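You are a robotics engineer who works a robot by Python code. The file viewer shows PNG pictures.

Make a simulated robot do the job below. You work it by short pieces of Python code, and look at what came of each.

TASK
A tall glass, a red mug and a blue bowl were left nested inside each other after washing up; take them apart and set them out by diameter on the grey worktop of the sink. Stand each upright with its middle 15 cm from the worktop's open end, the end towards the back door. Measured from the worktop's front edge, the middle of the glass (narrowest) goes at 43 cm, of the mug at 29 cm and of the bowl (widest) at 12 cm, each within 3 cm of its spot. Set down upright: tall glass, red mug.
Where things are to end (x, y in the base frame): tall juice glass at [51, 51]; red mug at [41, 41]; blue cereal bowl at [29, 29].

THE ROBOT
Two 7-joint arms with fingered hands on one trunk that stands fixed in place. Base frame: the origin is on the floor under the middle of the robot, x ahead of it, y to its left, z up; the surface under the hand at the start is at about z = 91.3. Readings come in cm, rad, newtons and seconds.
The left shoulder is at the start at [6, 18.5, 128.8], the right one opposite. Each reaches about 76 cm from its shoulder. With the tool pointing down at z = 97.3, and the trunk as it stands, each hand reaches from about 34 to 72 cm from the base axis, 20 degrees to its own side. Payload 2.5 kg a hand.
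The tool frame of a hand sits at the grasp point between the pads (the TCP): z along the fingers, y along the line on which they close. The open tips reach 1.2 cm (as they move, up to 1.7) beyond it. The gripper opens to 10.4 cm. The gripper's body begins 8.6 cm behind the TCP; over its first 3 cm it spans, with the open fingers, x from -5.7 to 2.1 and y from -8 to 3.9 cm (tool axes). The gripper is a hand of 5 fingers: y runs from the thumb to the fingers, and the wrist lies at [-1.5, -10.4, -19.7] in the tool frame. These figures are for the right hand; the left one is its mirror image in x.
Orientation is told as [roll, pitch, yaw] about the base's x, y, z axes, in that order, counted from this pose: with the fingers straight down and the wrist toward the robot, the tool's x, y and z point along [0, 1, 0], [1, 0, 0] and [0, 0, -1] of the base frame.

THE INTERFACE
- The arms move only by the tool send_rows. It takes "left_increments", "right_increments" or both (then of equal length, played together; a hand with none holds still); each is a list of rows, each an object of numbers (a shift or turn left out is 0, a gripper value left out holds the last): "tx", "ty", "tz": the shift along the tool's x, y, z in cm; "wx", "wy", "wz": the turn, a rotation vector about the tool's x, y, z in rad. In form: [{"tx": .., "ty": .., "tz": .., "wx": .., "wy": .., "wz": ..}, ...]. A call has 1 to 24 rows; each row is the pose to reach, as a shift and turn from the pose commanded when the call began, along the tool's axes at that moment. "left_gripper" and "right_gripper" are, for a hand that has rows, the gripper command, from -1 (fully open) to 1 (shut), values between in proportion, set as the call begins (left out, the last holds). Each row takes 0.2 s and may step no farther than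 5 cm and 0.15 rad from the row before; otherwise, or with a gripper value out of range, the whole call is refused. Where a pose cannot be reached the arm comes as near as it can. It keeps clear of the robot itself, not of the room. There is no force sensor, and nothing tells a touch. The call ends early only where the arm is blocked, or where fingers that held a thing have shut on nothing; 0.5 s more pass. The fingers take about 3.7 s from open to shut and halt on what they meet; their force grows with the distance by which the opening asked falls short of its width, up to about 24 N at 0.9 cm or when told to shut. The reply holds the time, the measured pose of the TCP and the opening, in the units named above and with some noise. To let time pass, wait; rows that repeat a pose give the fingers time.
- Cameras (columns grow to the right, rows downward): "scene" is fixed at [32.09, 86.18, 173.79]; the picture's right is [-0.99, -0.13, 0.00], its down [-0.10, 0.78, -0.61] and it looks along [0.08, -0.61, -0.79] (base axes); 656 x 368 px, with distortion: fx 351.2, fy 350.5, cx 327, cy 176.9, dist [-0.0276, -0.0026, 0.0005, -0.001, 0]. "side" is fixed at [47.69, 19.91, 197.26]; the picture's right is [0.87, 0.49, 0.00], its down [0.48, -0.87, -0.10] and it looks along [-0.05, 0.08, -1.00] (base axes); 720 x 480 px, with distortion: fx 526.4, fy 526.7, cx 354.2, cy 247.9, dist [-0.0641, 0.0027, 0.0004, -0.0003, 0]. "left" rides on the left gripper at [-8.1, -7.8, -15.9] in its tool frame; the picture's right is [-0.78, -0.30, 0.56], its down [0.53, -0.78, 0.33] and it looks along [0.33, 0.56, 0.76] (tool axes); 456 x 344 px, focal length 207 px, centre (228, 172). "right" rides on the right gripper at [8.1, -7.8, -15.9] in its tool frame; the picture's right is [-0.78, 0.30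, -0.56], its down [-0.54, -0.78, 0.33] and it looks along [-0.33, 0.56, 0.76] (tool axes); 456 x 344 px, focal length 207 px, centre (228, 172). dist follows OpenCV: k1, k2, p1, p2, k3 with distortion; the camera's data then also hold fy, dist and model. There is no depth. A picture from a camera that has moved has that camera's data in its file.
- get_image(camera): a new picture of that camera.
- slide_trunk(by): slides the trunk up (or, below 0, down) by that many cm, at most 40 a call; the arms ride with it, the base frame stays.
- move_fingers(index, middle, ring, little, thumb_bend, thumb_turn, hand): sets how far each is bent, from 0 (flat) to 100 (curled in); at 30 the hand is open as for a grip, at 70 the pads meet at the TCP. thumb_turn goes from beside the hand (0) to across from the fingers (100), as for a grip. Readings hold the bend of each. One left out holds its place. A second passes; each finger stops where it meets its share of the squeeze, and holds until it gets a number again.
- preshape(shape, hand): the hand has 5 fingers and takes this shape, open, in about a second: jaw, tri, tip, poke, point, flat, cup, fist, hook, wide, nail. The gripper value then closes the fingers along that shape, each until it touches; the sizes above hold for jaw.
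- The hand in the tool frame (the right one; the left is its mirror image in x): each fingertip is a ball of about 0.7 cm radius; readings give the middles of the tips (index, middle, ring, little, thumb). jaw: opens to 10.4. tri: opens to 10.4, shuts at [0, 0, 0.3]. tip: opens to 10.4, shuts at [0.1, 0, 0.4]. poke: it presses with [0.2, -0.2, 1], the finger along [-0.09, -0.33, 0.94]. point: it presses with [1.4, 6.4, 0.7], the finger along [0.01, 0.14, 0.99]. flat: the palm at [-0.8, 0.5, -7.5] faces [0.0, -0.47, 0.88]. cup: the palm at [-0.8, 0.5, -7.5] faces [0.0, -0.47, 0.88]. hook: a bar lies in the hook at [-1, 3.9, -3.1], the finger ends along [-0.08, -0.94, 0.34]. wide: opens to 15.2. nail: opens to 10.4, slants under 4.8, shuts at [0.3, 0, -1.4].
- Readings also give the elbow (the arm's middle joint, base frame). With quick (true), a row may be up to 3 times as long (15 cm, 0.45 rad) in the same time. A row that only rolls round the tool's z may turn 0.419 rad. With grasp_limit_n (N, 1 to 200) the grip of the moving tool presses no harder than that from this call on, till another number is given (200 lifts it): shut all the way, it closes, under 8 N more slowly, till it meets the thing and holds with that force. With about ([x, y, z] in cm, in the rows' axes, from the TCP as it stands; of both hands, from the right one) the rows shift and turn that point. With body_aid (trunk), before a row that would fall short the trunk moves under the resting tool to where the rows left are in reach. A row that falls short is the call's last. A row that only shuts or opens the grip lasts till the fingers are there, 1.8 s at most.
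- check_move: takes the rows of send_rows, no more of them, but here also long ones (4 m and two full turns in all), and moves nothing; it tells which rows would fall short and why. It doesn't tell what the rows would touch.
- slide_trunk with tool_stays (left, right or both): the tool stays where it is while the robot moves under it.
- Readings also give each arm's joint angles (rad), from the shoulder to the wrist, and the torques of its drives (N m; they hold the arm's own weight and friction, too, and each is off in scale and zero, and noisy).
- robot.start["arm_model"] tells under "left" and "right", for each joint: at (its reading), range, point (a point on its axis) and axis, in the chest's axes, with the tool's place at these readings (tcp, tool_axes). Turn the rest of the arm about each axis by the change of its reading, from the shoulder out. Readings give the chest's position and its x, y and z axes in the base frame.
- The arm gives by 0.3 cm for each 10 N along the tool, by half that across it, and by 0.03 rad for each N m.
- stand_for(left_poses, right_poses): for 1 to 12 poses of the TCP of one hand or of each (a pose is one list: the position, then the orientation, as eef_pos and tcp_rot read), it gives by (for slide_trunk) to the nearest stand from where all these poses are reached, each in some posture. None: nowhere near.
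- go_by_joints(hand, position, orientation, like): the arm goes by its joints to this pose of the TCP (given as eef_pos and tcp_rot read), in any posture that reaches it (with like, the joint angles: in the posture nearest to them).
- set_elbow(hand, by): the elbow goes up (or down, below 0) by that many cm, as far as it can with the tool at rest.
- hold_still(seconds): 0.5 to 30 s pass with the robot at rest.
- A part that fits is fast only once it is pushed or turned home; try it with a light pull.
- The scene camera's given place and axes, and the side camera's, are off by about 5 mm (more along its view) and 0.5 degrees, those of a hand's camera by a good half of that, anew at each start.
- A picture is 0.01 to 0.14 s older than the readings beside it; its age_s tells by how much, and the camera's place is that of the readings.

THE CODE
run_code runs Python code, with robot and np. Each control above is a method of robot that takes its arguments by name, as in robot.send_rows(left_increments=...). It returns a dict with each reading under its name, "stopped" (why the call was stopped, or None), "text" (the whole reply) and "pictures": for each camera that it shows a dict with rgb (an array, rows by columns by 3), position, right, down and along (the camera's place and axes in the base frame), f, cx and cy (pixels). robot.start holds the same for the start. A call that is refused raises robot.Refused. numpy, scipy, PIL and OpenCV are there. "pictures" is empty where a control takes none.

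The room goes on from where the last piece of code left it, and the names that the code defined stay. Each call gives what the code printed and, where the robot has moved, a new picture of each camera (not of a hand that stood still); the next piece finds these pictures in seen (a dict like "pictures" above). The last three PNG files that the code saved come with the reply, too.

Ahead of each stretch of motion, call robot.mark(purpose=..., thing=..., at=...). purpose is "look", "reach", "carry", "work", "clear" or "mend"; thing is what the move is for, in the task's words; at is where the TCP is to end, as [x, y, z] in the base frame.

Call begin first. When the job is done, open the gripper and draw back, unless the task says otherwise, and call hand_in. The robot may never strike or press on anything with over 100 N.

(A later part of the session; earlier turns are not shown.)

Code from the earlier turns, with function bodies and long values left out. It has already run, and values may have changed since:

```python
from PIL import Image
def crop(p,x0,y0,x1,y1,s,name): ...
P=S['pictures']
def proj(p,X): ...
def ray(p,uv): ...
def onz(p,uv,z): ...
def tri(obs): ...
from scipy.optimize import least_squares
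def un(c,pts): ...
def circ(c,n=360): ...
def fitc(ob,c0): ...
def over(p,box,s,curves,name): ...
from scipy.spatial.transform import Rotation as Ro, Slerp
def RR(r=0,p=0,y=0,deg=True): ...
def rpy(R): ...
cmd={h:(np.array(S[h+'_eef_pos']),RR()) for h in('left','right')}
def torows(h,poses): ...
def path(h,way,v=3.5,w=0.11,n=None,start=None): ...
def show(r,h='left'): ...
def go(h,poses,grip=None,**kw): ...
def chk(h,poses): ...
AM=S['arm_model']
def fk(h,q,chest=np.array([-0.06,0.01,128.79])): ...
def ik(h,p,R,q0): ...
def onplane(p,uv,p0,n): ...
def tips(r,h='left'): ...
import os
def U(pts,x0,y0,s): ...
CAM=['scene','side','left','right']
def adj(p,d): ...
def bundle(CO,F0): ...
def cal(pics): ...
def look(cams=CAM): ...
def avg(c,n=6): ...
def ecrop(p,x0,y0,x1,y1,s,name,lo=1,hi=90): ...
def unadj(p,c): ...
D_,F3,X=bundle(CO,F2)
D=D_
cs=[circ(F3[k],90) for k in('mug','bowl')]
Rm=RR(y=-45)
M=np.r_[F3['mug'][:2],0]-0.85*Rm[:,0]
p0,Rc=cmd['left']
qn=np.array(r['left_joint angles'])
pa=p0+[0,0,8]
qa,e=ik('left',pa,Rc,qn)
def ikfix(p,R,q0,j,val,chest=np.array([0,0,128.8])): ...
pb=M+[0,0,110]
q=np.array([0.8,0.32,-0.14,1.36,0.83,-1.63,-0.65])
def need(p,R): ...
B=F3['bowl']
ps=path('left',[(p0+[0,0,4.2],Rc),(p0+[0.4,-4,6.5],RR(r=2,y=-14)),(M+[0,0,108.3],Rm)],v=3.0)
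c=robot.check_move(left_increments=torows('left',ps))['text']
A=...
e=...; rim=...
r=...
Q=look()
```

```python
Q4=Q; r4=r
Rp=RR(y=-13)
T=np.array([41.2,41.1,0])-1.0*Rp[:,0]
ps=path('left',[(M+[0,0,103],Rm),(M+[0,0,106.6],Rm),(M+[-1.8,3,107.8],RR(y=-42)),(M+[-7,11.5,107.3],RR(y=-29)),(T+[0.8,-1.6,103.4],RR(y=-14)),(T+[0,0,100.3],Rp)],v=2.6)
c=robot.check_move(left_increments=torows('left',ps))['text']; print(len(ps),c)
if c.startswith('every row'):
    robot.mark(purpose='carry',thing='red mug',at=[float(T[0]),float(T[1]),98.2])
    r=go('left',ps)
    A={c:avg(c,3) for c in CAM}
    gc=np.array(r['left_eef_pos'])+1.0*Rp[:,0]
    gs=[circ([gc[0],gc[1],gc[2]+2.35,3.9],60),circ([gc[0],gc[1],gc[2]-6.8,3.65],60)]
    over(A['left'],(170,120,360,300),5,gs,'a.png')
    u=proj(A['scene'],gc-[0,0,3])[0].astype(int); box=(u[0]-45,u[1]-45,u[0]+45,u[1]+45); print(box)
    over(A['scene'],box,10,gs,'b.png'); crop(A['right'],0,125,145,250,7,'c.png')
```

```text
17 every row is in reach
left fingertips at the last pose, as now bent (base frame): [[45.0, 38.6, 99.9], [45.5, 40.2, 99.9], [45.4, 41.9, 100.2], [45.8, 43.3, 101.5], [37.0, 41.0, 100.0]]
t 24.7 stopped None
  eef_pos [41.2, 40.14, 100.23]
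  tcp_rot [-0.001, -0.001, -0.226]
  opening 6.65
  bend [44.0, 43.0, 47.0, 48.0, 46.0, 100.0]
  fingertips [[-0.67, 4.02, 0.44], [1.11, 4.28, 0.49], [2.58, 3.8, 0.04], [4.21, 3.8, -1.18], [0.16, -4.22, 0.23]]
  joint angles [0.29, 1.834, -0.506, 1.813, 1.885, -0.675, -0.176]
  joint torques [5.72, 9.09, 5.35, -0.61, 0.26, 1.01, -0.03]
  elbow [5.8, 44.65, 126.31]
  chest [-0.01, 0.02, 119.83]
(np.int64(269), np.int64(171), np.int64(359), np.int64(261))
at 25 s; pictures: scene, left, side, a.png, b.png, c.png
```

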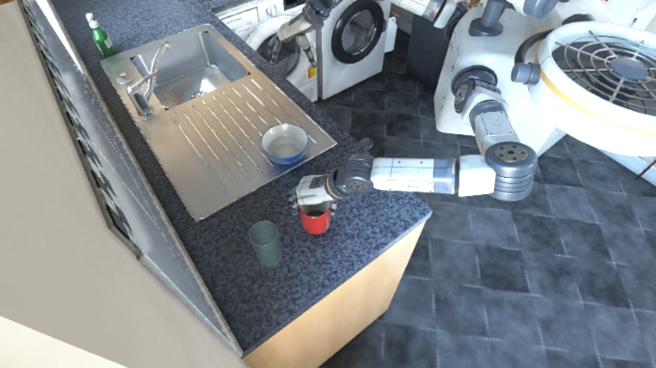

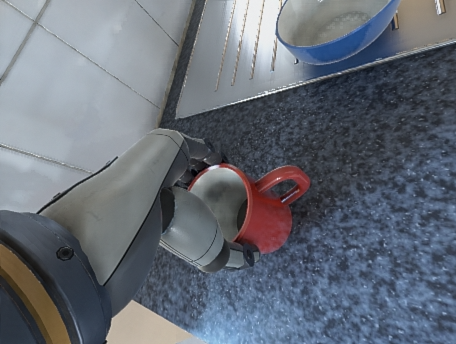

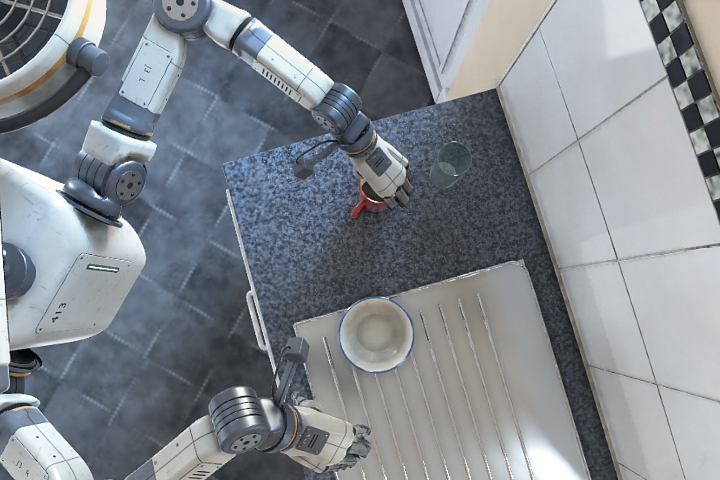

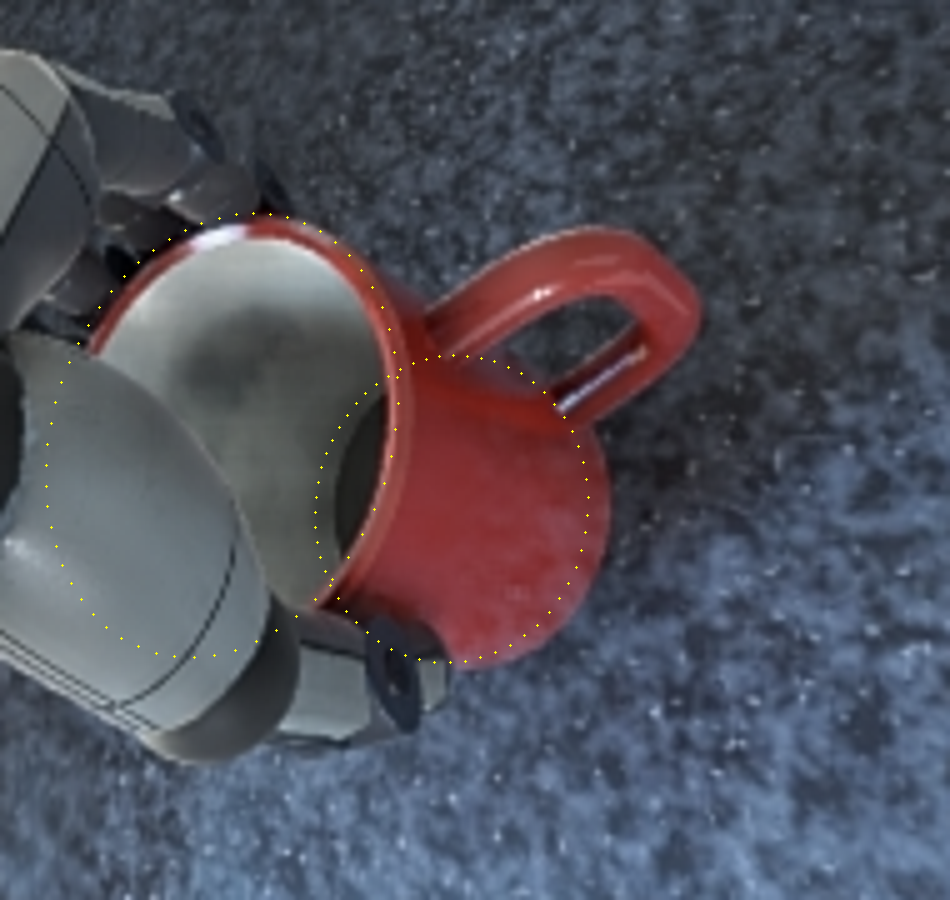

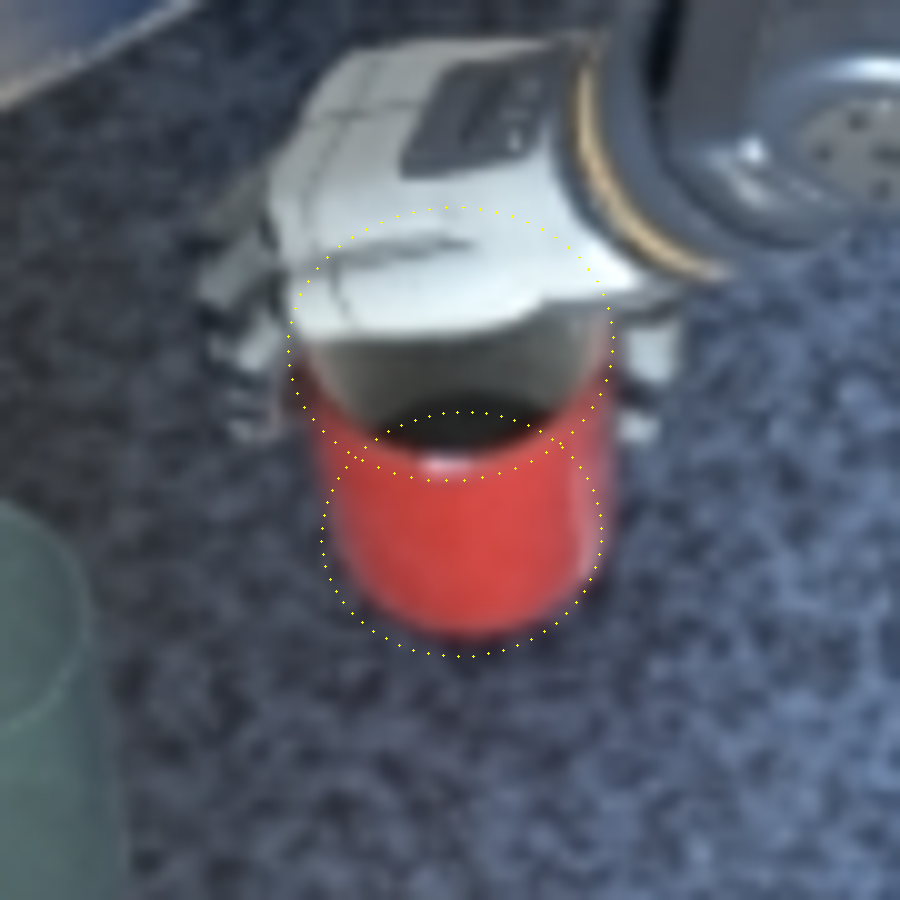

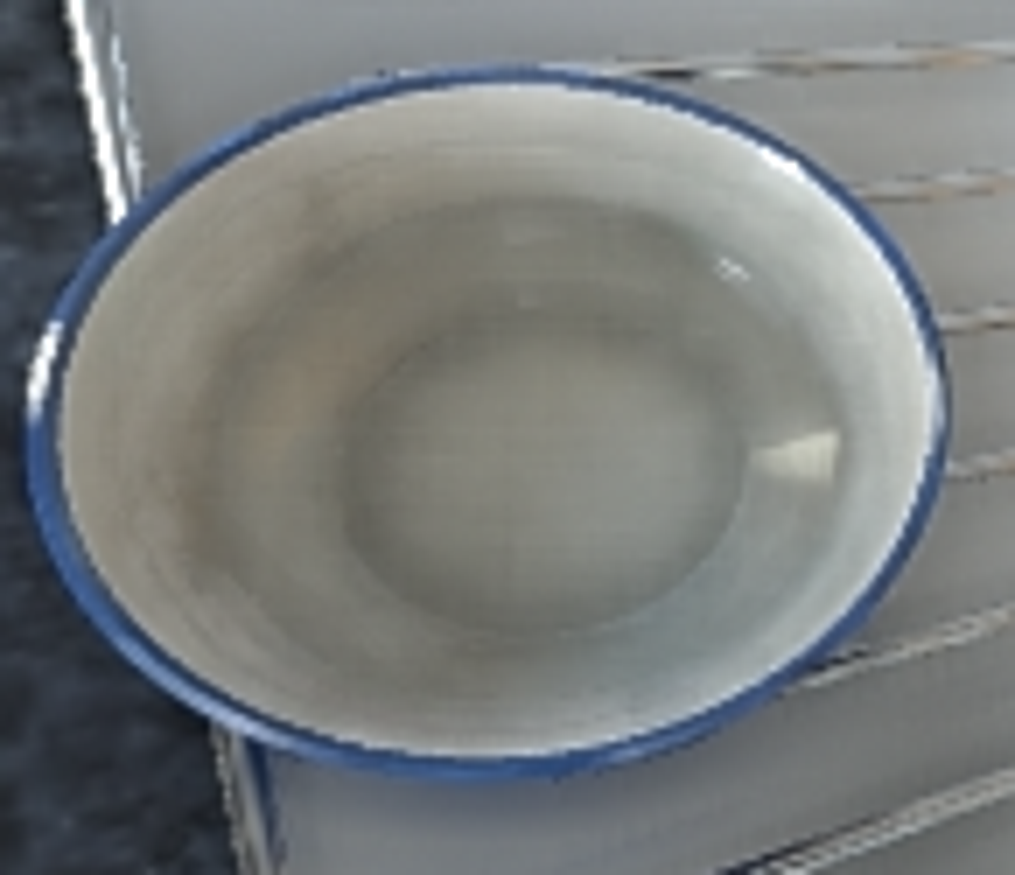

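```python
A5=A; r5=r
ob=[(A['left'],U([(612,505),(598,580),(560,632),(500,665),(598,440)],170,120,5)),(A['scene'],U([(470,639),(400,620),(350,572),(550,613),(600,552)],269,171,10))]
print('base',fitc(ob,[41,41,93.5,3.6]))
print('rim',fitc([(A['left'],U([(90,342),(150,262),(260,213),(360,260),(413,400),(385,530),(330,606)],170,120,5)),(A['scene'],U([(450,476),(310,395),(600,390)],269,171,10))],[41,41,102.5,3.9]))
for z in(93,93.4,93.8,94.2):
    for p,uv in ob:
        X=onz(p,uv,z); print(z,least_squares(lambda q:np.hypot(X[:,0]-q[0],X[:,1]-q[1])-3.55,[41,41]).x,end='  ')
    print()
over(A['side'],(340,165,410,235),12,gs,'a.png')
over(A['left'],(265,0,405,80),7,[circ(F3['bowl'],90)],'b.png')
over(A['side'],(325,280,435,390),8,[circ(F3['bowl'],90)],'c.png')
```

```text
base (array([41.1 , 40.62, 93.67,  3.69]), array([ 0.  ,  0.1 ,  0.13,  0.14, -0.07,  0.05,  0.02,  0.  , -0.13, -0.25]))
rim (array([ 41.28,  40.93, 102.49,   3.88]), array([ 0.01,  0.02,  0.02, -0.09,  0.01,  0.08,  0.08,  0.02, -0.02, -0.14]))
93 [41.   40.79]  93 [41.28 40.42]  
93.4 [40.89 40.71]  93.4 [41.24 40.63]  
93.8 [40.79 40.63]  93.8 [41.2  40.83]  
94.2 [40.69 40.55]  94.2 [41.16 41.04]
at 25 s; pictures: a.png, b.png, c.png
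```

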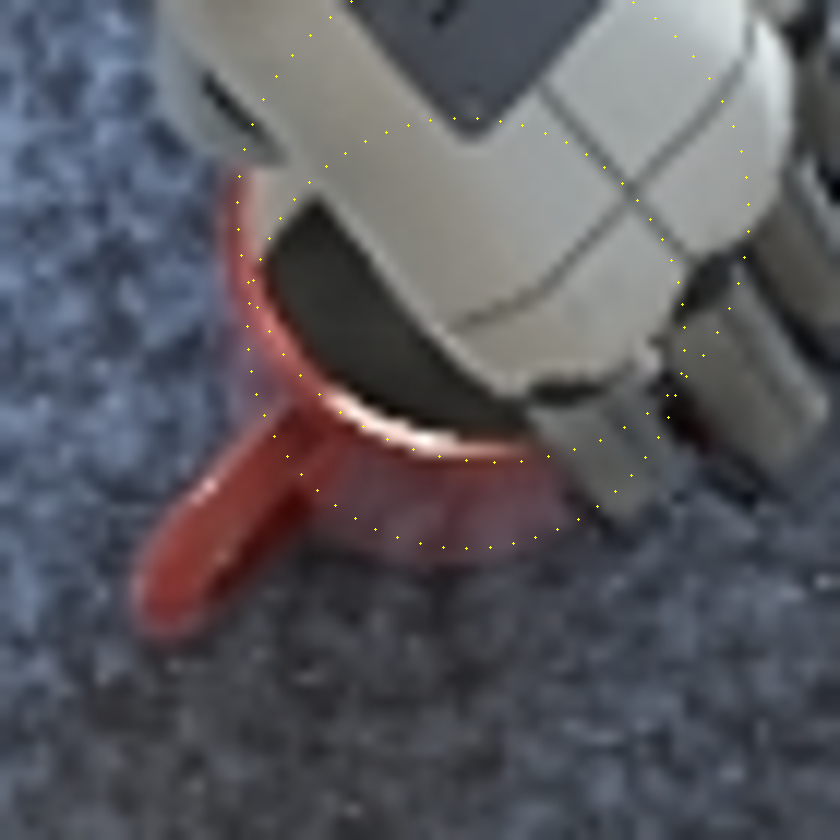

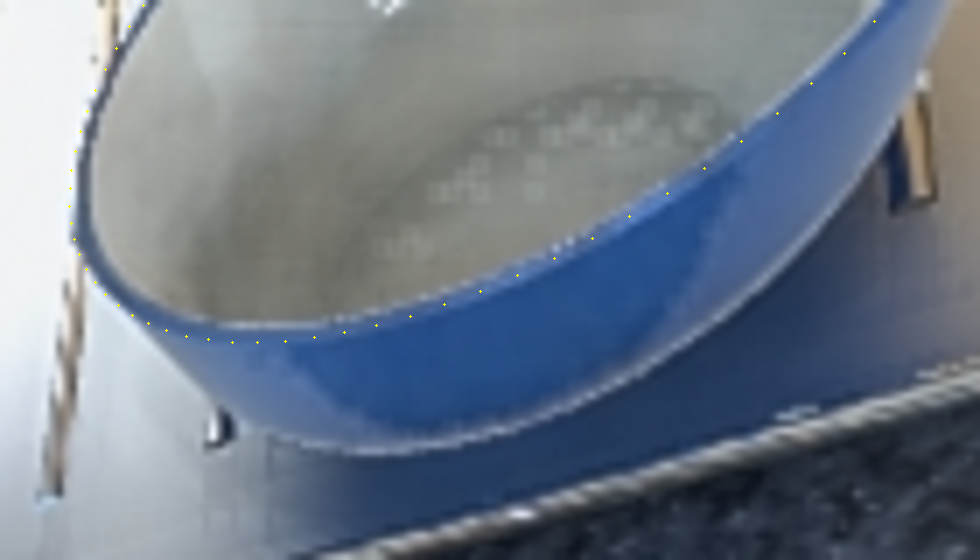

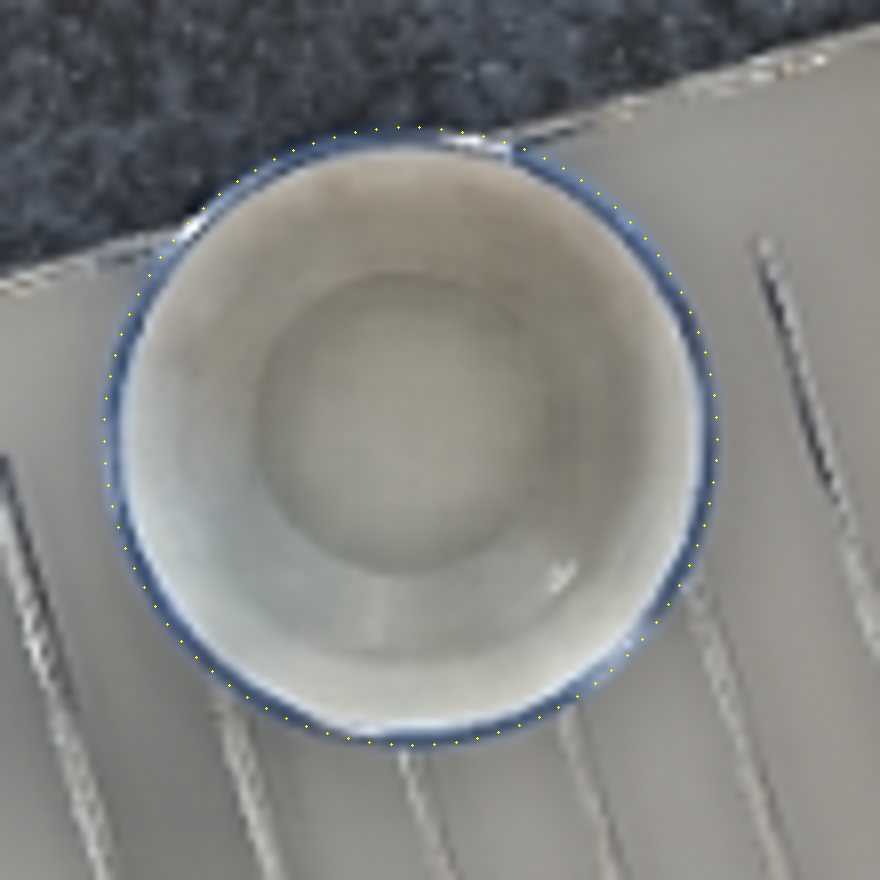

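```python
dR=Ro.from_euler('xy',[2.4,-1.0],degrees=True).as_matrix()
b=np.array([41.05,40.65,93.6]); p0,Rc=cmd['left']
p1=b+dR@(p0-b)+[0.15,0.45,-2.3]
robot.mark(purpose='carry',thing='red mug',at=list(map(float,p1)))
r=go('left',path('left',[(p1+[0,0,0.8],dR@Rc),(p1,dR@Rc)],v=0.75)); print(p1)
A={c:avg(c,3) for c in CAM}
crop(A['left'],170,120,360,300,5,'a.png')
Rr=lambda pts:U(pts,0,125,7); Ss=lambda pts:U(pts,325,280,8); Ll=lambda pts:U(pts,265,0,7)
print('inner rim',fitc([(A5['right'],Rr([(57,440),(130,255),(500,84),(800,170),(938,400),(830,620),(500,757),(200,675)])),(A5['side'],Ss([(123,435),(405,146),(702,435),(410,732)])),(A5['left'],Ll([(92,180),(260,323),(600,228),(800,72)]))],[54,16,97.6,6.8]))
print('outer rim',fitc([(A5['right'],Rr([(24,440),(110,228),(500,63),(810,155),(953,400),(845,635),(500,781),(190,706)])),(A5['side'],Ss([(105,435),(405,127),(718,435),(410,747)])),(A5['left'],Ll([(76,180),(260,341)]))],[54,16,97.6,6.8]))
print('knee',fitc([(A5['right'],Rr([(530,197),(330,255),(205,440),(850,450),(730,258)])),(A5['side'],Ss([(175,440),(400,662),(645,420),(575,590)]))],[54,16,94.6,5.6]))
print('floor',fitc([(A5['right'],Rr([(340,470),(540,310),(748,460),(550,635),(400,350),(410,595)])),(A5['side'],Ss([(252,420),(400,271),(556,420),(405,577)])),(A5['left'],Ll([(640,78),(480,128),(730,115)]))],[54,16,92.6,3.6]))
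print('outer knee',fitc([(A5['left'],Ll([(380,456),(260,430),(600,402),(760,290),(860,180)])),(adj(P['scene'],D['scene']),un('scene',[(450,705),(330,680),(580,660)])),(adj(P['left'],D['left']),un('left',[(350,788),(250,765),(550,735),(680,630)]))],[54,16,94,6]))
```

```text
t 26.4 stopped None
  eef_pos [41.09, 40.31, 97.97]
  tcp_rot [0.04, -0.007, -0.225]
  opening 6.59
  bend [44.0, 43.0, 47.0, 48.0, 47.0, 99.0]
  fingertips [[-0.67, 4.02, 0.44], [1.11, 4.28, 0.49], [2.69, 3.69, -0.05], [4.21, 3.8, -1.18], [0.01, -4.13, 0.3]]
  joint angles [0.248, 1.827, -0.539, 1.843, 1.777, -0.583, -0.117]
  joint torques [4.68, 8.0, 4.9, -0.96, 0.01, 0.84, 0.0]
  elbow [6.56, 45.03, 126.02]
  chest [-0.01, 0.01, 119.84]
[41.01 40.3  97.97]
inner rim (array([54.35, 16.41, 97.48,  6.82]), array([ 0.06, -0.04,  0.04,  0.04,  0.12, -0.11,  0.03,  0.02, -0.05,  0.  , -0.02, -0.03, -0.06, -0.11,  0.14, -0.04]))
outer rim (array([54.31, 16.43, 97.64,  7.2 ]), array([-0.  , -0.02,  0.08,  0.07,  0.06, -0.06,  0.05,  0.03, -0.05,  0.04, -0.  , -0.05, -0.15, -0.01]))
knee (array([54.42, 16.49, 93.98,  5.64]), array([ 0.11,  0.03, -0.12,  0.06, -0.12,  0.06, -0.03,  0.07, -0.07]))
floor (array([54.39, 16.46, 92.17,  3.76]), array([-0.07, -0.01, -0.  ,  0.05,  0.16, -0.1 ,  0.03, -0.  , -0.03, -0.01,  0.04, -0.06,  0.02]))
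outer knee (array([54.33, 16.35, 93.2 ,  5.8 ]), array([ 0.03,  0.09,  0.14,  0.03,  0.11, -0.05, -0.08, -0.22,  0.04,  0.08, -0.12, -0.04]))
at 26 s; pictures: scene, left, side, a.png
```

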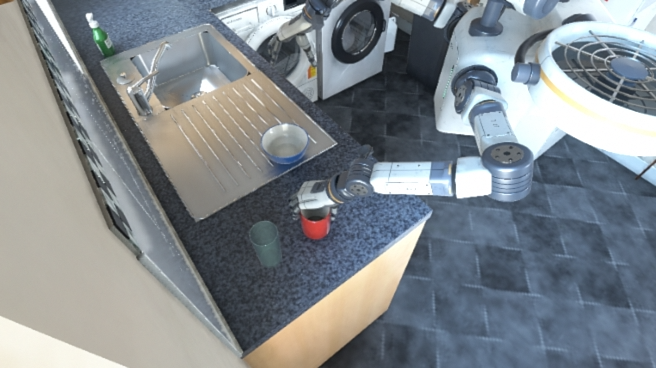

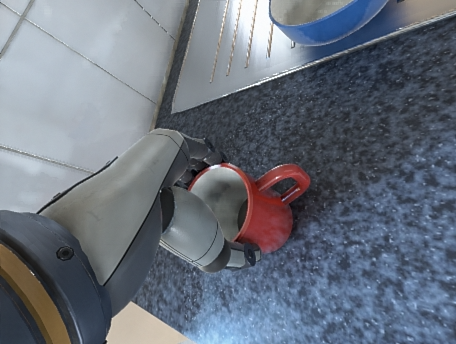

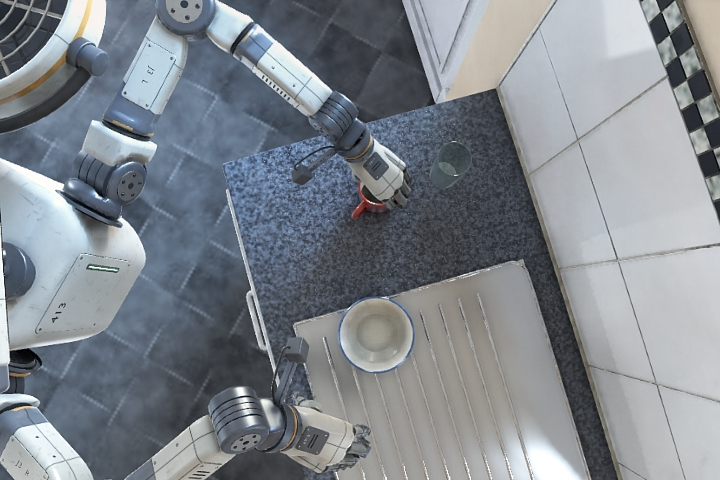

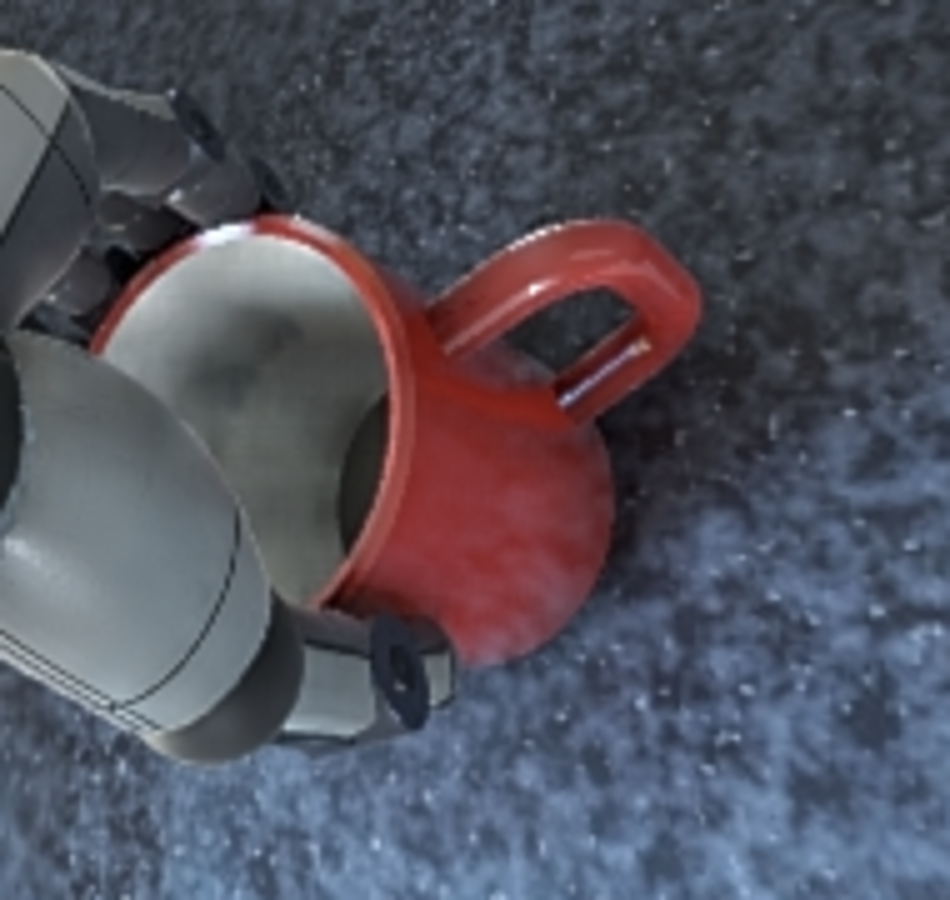

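```python
p0,Rc=cmd['left']
robot.mark(purpose='clear',thing='red mug',at=list(map(float,p0+[0,0,7])))
r=go('left',[cmd['left']],grip=-0.95)
BC=np.array([54.35,16.45,0])
def bowlpose(c,yaw,tilt=43,zc=95.5):
    R=RR(p=-tilt,y=yaw); d=np.array([np.cos(np.radians(yaw)),np.sin(np.radians(yaw)),0])
    return np.array([c[0],c[1],zc])-6.35*d-R@[0.25,0,0.35],R,d
for yaw in(-15,-22,-30):
    pg,Rb,d=bowlpose(BC,yaw)
    up=np.array([0,0,1])*np.cos(.33)-d*np.sin(.33)
    ps=path('left',[(p0+[0,0,4.5],Rc),(p0+[0.7,-3.5,7.3],RR(r=2,p=-5,y=-14)),(pg+8*up,Rb)],v=2.8)
    pe,Re,_=bowlpose([29.3,29.1],-45)
    pm,Rmid,_=bowlpose([39,21],-30)
    print(yaw,len(ps),pg); chk('left',ps+[(pg+4*up,Rb),(pg,Rb),(pg+[0,0,4],Rb),(pm+[0,0,4],Rmid),(pe+[0,0,3],Re),(pe-[0,0,.3],Re)])
```

```text
t 27.8 stopped None
  eef_pos [41.08, 40.17, 97.86]
  tcp_rot [0.04, -0.007, -0.225]
  opening 9.48
  bend [32.0, 31.0, 31.0, 32.0, 35.0, 97.0]
  fingertips [[-0.73, 5.89, 0.29], [1.07, 5.8, 0.39], [2.82, 5.86, 0.02], [4.3, 5.62, -1.77], [0.02, -5.81, 0.19]]
  joint angles [0.244, 1.824, -0.538, 1.841, 1.773, -0.583, -0.115]
  joint torques [4.6, 8.41, 4.15, -0.67, 0.11, 0.75, -0.07]
  elbow [6.21, 44.78, 125.61]
  chest [-0.03, 0.0, 119.83]
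-15 12 [47.92 17.91 95.76]
every row is in reach
left fingertips at the last pose, as now bent (base frame): [[27.2, 29.9, 99.2], [28.6, 31.1, 99.1], [29.6, 32.5, 99.4], [29.7, 34.5, 100.6], [21.7, 36.4, 91.3]]
-22 12 [48.15 18.69 95.76]
every row is in reach
left fingertips at the last pose, as now bent (base frame): [[27.2, 29.9, 99.2], [28.6, 31.1, 99.1], [29.6, 32.5, 99.4], [29.7, 34.5, 100.6], [21.7, 36.4, 91.3]]
-30 12 [48.52 19.53 95.76]
left hand would fall short: row 11 (row 11: the arm can't take that pose from this posture; short by 0.6 cm and 0.035 rad; another posture of the arm reaches the last pose; with body_aid the robot looks for a place from which the rows are in reach)
left fingertips at the last pose, as now bent (base frame): [[27.2, 29.9, 99.2], [28.6, 31.1, 99.1], [29.6, 32.5, 99.4], [29.7, 34.5, 100.6], [21.7, 36.4, 91.3]]
at 28 s; pictures: scene, left, side
```

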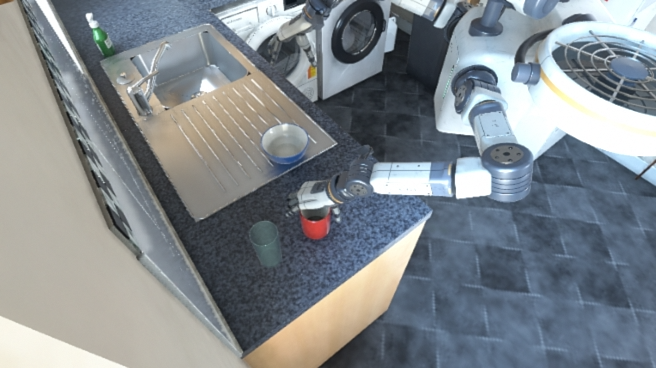

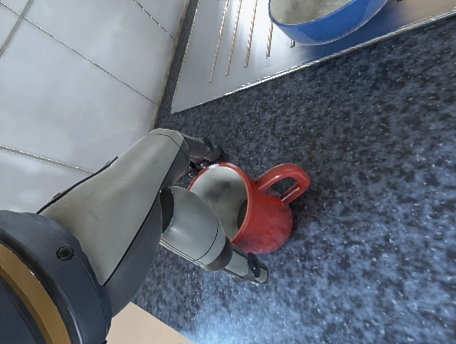

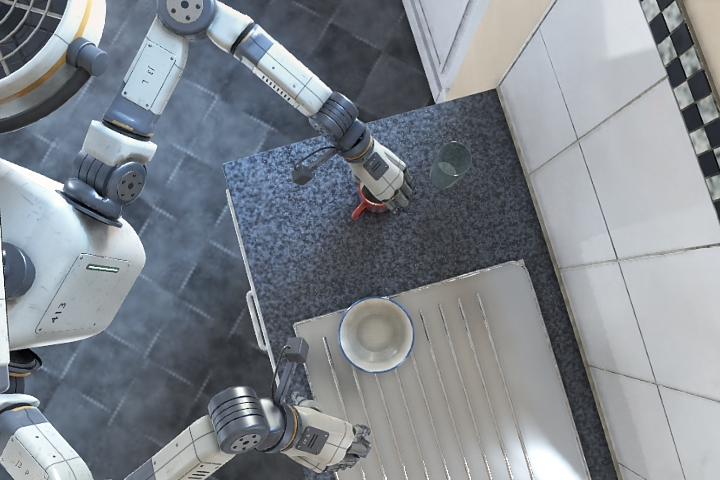

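```python
pg,Rb,d=bowlpose(BC,-15)
up=np.array([0,0,1])*np.cos(.33)-d*np.sin(.33)
ps=path('left',[(p0+[0,0,4.5],Rc),(p0+[0.7,-3.5,7.3],RR(r=2,p=-5,y=-14)),(pg+8*up,Rb)],v=2.6,w=0.09)
ft=np.array(r['left_fingertips'])
print(np.array([np.r_[p,p+R@ft[4]] for p,R in ps]))
c=robot.check_move(left_increments=torows('left',ps))['text']; print(len(ps),c)
if c.startswith('every row'):
    robot.mark(purpose='reach',thing='blue bowl',at=list(map(float,pg)))
    r=go('left',ps)
    if not r['stopped']:
        r=robot.preshape(shape='tri',hand='left'); show(r)
    Q=look(); cb=[circ([54.33,16.44,97.62,7.2],90)]
    over(Q['left'],(150,110,350,330),4,cb+[tips(r)],'a.png');over(Q['right'],(0,100,200,344),4,cb+[tips(r)],'b.png');over(Q['scene'],(250,70,420,200),6,cb+[tips(r)],'c.png')
```

```text
[[ 41.01  40.3   98.96  35.36  41.63  98.73]
 [ 41.01  40.3  100.78  35.36  41.63 100.54]
 [ 41.03  40.17 102.98  35.38  41.51 102.73]
 [ 41.45  38.08 104.9   35.83  39.48 104.38]
 [ 41.92  35.76 105.27  36.35  37.19 104.41]
 [ 42.36  33.56 105.25  36.86  34.98 104.03]
 [ 42.82  31.29 105.2   37.42  32.7  103.57]
 [ 43.3   28.94 105.07  38.05  30.32 102.99]
 [ 43.8   26.5  104.85  38.75  27.84 102.29]
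 [ 44.31  23.96 104.5   39.54  25.24 101.44]
 [ 44.85  21.33 104.    40.44  22.52 100.42]
 [ 45.23  19.51 103.57  41.09  20.64  99.64]
 [ 45.42  18.58 103.32  41.44  19.67  99.22]]
13 every row is in reach
left fingertips at the last pose, as now bent (base frame): [[49.7, 16.7, 107.0], [50.2, 18.4, 107.0], [50.4, 20.1, 107.2], [49.4, 21.9, 108.4], [41.6, 19.6, 99.2]]
t 33.9 stopped None
  eef_pos [45.47, 18.59, 103.31]
  tcp_rot [0.002, -0.749, -0.259]
  opening 9.43
  bend [32.0, 31.0, 31.0, 32.0, 35.0, 97.0]
  fingertips [[-0.73, 5.89, 0.29], [1.07, 5.8, 0.39], [2.74, 5.88, -0.01], [4.3, 5.62, -1.77], [0.02, -5.81, 0.19]]
  joint angles [0.606, 1.457, -1.021, 2.416, -0.335, -0.698, 1.667]
  joint torques [5.1, 4.69, 3.93, 1.87, -0.61, -0.01, -0.11]
  elbow [9.66, 44.8, 116.4]
  chest [-0.03, 0.0, 119.79]
t 34.9 stopped None
  eef_pos [45.5, 18.64, 103.35]
  tcp_rot [0.002, -0.749, -0.259]
  opening 10.21
  bend [30.0, 30.0, 93.0, 93.0, 30.0, 97.0]
  fingertips [[-0.83, 5.89, 0.29], [0.88, 5.9, 0.4], [2.49, -0.75, -5.17], [3.57, -0.87, -5.64], [0.04, -5.93, 0.2]]
  joint angles [0.607, 1.459, -1.019, 2.416, -0.332, -0.695, 1.665]
  joint torques [4.6, 4.8, 3.5, 2.18, -0.65, -0.12, -0.08]
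  elbow [9.62, 45.29, 116.53]
  chest [-0.03, 0.0, 119.79]
at 35 s; pictures: scene, left, side, a.png, b.png, c.png
```

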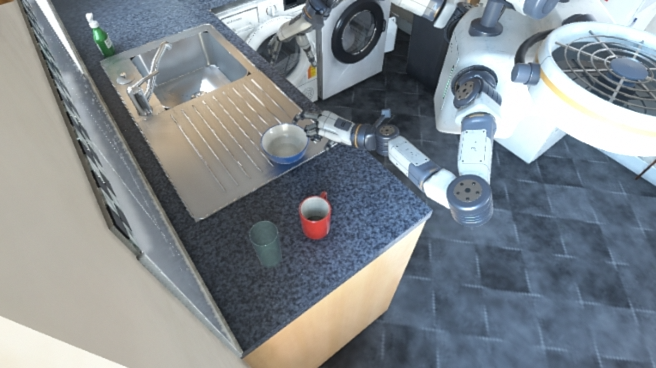

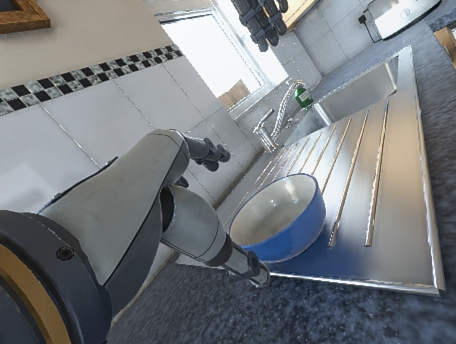

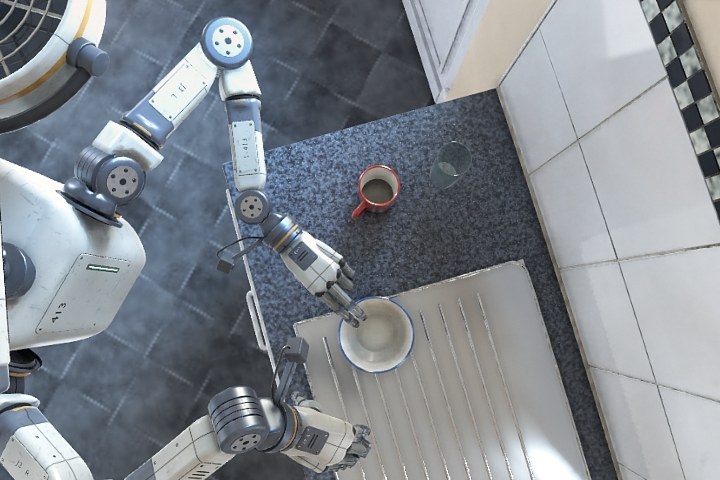

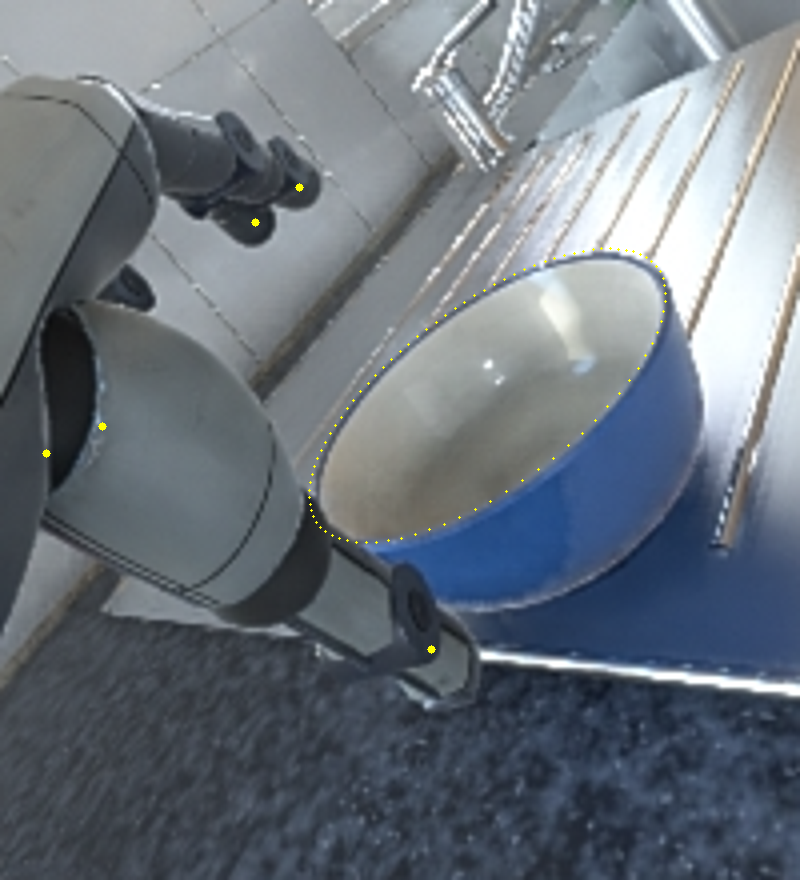

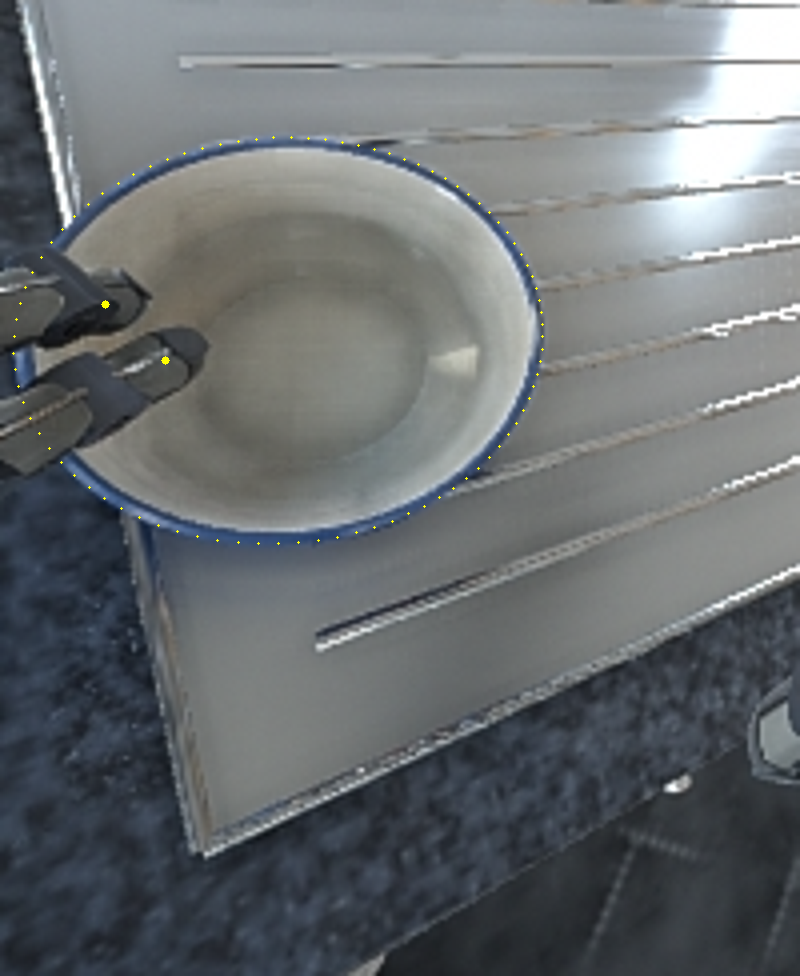

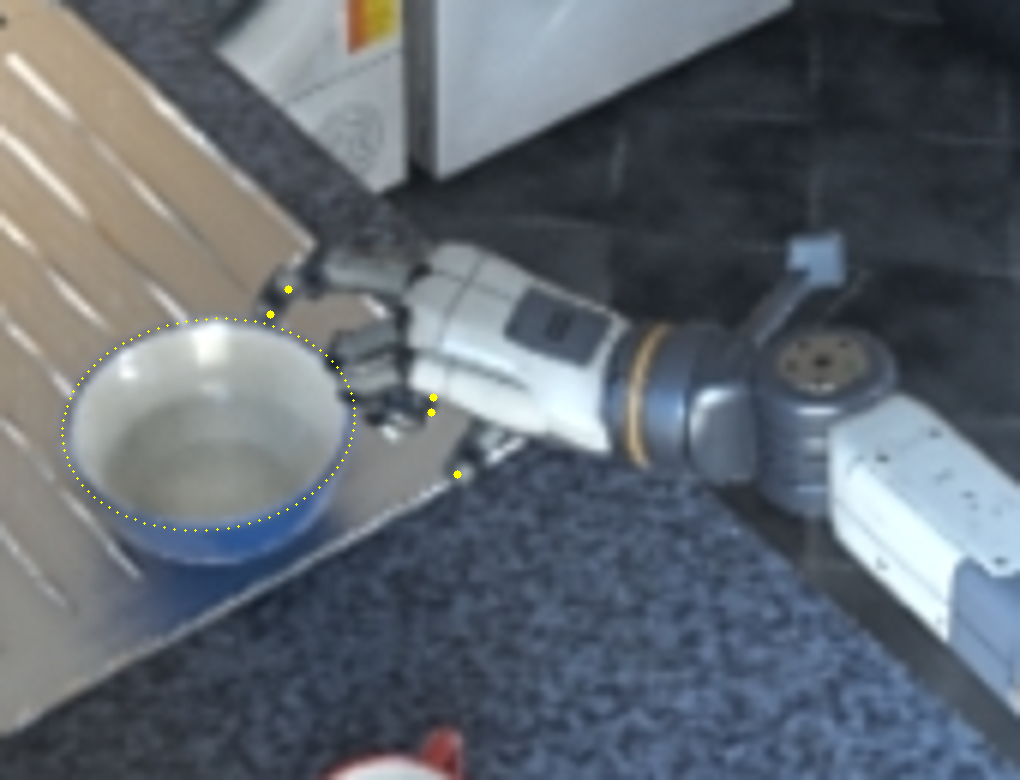

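```python
pt=np.array(r['left_eef_pos']); Rt=RR(*r['left_tcp_rot'],deg=False)
def tool(X): return (X-pt)@Rt
print('ring from left cam',tool(onplane(Q['left'],U([(128,287),(155,305),(130,265),(200,205)],150,110,4),pt+2.0*Rt[:,0],Rt[:,0])))
print('index joints',tool(onplane(Q['left'],U([(236,138),(285,160)],150,110,4),pt-1.6*Rt[:,0],Rt[:,0])))
print('thumb ip',tool(onplane(Q['left'],U([(415,605)],150,110,4),pt-0.9*Rt[:,0],Rt[:,0])))
print('ring from scene',tool(onplane(Q['scene'],U([(330,360),(345,385),(365,402)],250,70,6),pt+2.7*Rt[:,0],Rt[:,0])))
print('little from scene',tool(onplane(Q['scene'],U([(340,385),(365,415),(395,435)],250,70,6),pt+4*Rt[:,0],Rt[:,0])))
C=(circ([54.33,16.44,97.65,7.0],73)-pg)@Rb; print(C[(C[:,1]<3)&(C[:,0]>-1)])
crop(Q['side'],275,225,375,335,8,'a.png'); crop(Q['scene'],285,100,350,155,14,'b.png')
```

```text
ring from left cam [[ 2.    2.67 -4.16]
 [ 2.    2.44 -3.37]
 [ 2.    3.38 -3.94]
 [ 2.    7.01 -0.36]]
index joints [[-1.6   4.67 -3.78]
 [-1.6   5.18 -1.68]]
thumb ip [[-0.9  -5.44 -1.72]]
ring from scene [[ 2.7   3.23 -2.36]
 [ 2.7   1.86 -1.85]
 [ 2.7   0.68 -1.97]]
little from scene [[ 4.    2.49 -3.15]
 [ 4.    0.68 -2.87]
 [ 4.   -0.85 -3.33]]
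[[ 5.6   2.81  0.03]
 [ 5.18  2.48 -0.28]
 [ 4.73  2.18 -0.56]
 [ 4.25  1.9  -0.81]
 [ 3.74  1.66 -1.04]
 [ 3.19  1.46 -1.23]
 [ 2.63  1.29 -1.39]
 [ 2.05  1.15 -1.51]
 [ 1.45  1.06 -1.6 ]
 [ 0.85  1.   -1.66]
 [ 0.24  0.98 -1.68]
 [-0.37  1.   -1.66]
 [-0.98  1.06 -1.6 ]]
at 35 s; pictures: a.png, b.png
```

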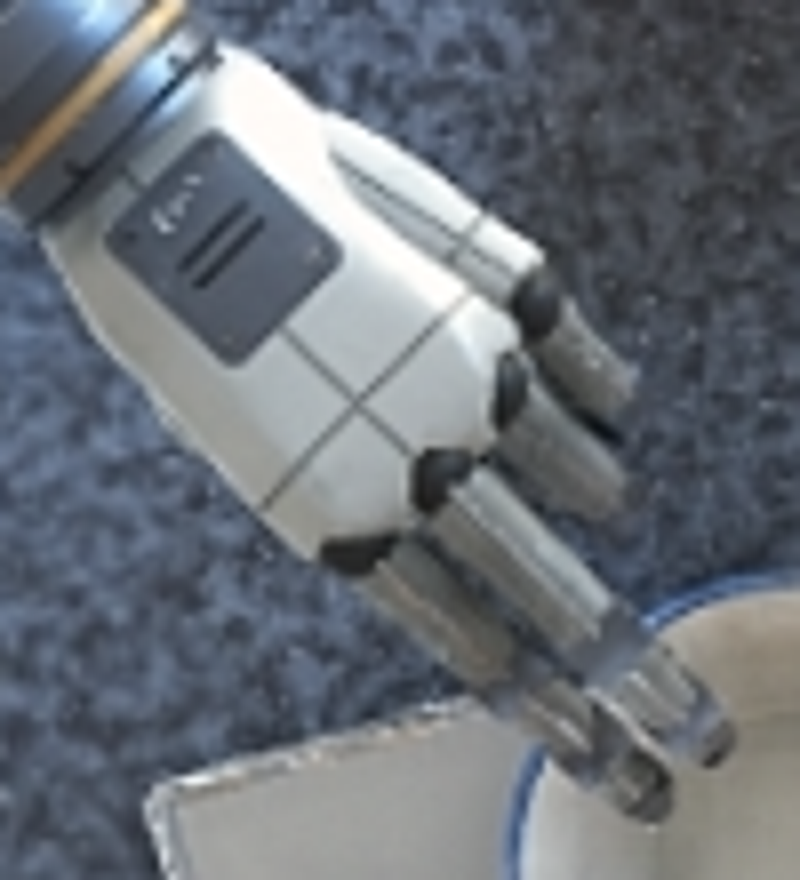

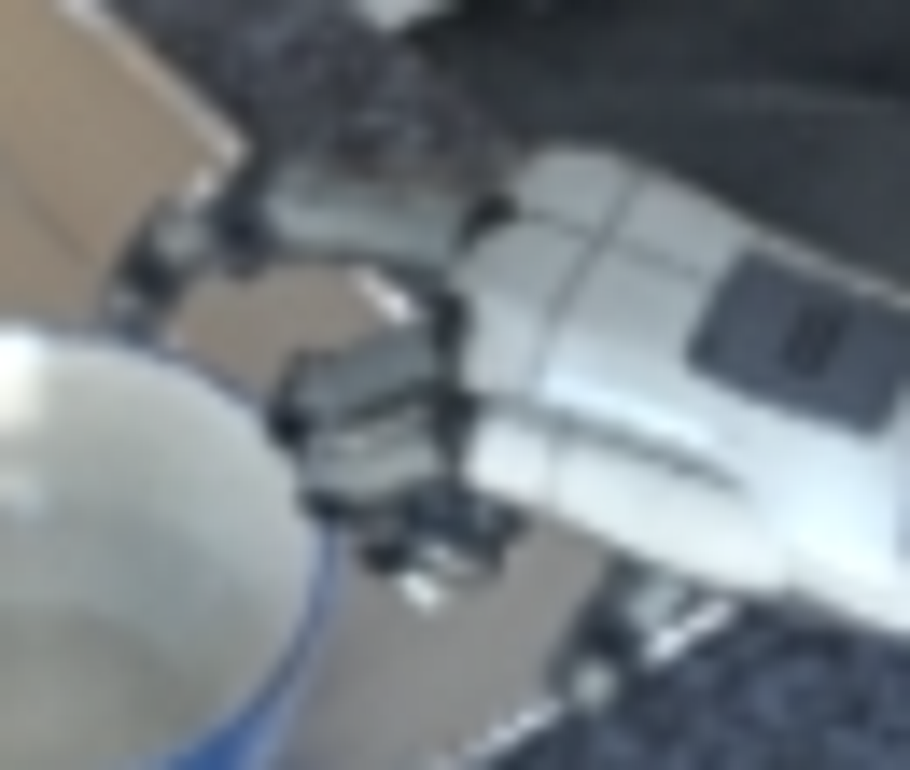

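```python
pg=pg+0.2*Rb[:,0]
ps=path('left',[(pg+4*up,Rb),(pg,Rb)],n=11)
c=robot.check_move(left_increments=torows('left',ps))['text']; print(len(ps),c)
if c.startswith('every row'):
    robot.mark(purpose='reach',thing='blue bowl',at=list(map(float,pg)))
    r=go('left',ps,grip=0.3,grasp_limit_n=200)
    Qa=look(); over(Qa['left'],(170,80,370,300),4,cb+[tips(r)],'a.png')
    if not r['stopped'] and np.linalg.norm(pg-r['left_eef_pos'])<0.35:
        r=go('left',[cmd['left']],grip=1)
    Q=look(); r6=r; Q6=Q
    over(Q['left'],(170,80,370,300),4,cb+[tips(r)],'b.png');over(Q['right'],(0,100,200,344),4,cb+[tips(r)],'c.png')
```

```text
11 every row is in reach
left fingertips at the last pose, as now bent (base frame): [[52.3, 16.1, 99.5], [52.8, 17.7, 99.5], [44.8, 21.5, 99.0], [44.7, 22.7, 99.2], [44.1, 19.1, 91.6]]
t 37.4 stopped None
  eef_pos [48.04, 18.12, 95.66]
  tcp_rot [0.002, -0.749, -0.261]
  opening 3.7
  bend [57.0, 56.0, 95.0, 96.0, 56.0, 100.0]
  fingertips [[-0.77, 2.47, 0.4], [0.9, 2.52, 0.38], [2.43, -0.63, -5.44], [3.62, -0.83, -6.18], [-0.02, -2.57, 0.3]]
  joint angles [0.468, 1.239, -1.054, 2.166, -0.634, -0.646, 1.773]
  joint torques [5.16, 4.63, 3.71, 3.17, -0.63, -0.25, -0.05]
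  elbow [11.58, 43.34, 110.83]
  chest [-0.03, 0.0, 119.79]
t 39.7 stopped None
  eef_pos [48.04, 18.13, 95.66]
  tcp_rot [0.003, -0.745, -0.261]
  opening 0.06
  bend [70.0, 70.0, 99.0, 100.0, 70.0, 100.0]
  fingertips [[-0.77, 0.64, 0.43], [0.9, 0.73, 0.36], [2.54, -0.69, -6.07], [3.56, -0.7, -6.67], [-0.06, -0.68, 0.15]]
  joint angles [0.469, 1.241, -1.056, 2.166, -0.628, -0.644, 1.77]
  joint torques [5.0, 5.21, 3.58, 2.88, -0.55, -0.38, -0.07]
  elbow [11.58, 43.34, 110.83]
  chest [-0.03, -0.01, 119.79]
at 40 s; pictures: scene, left, side, a.png, b.png, c.png
```

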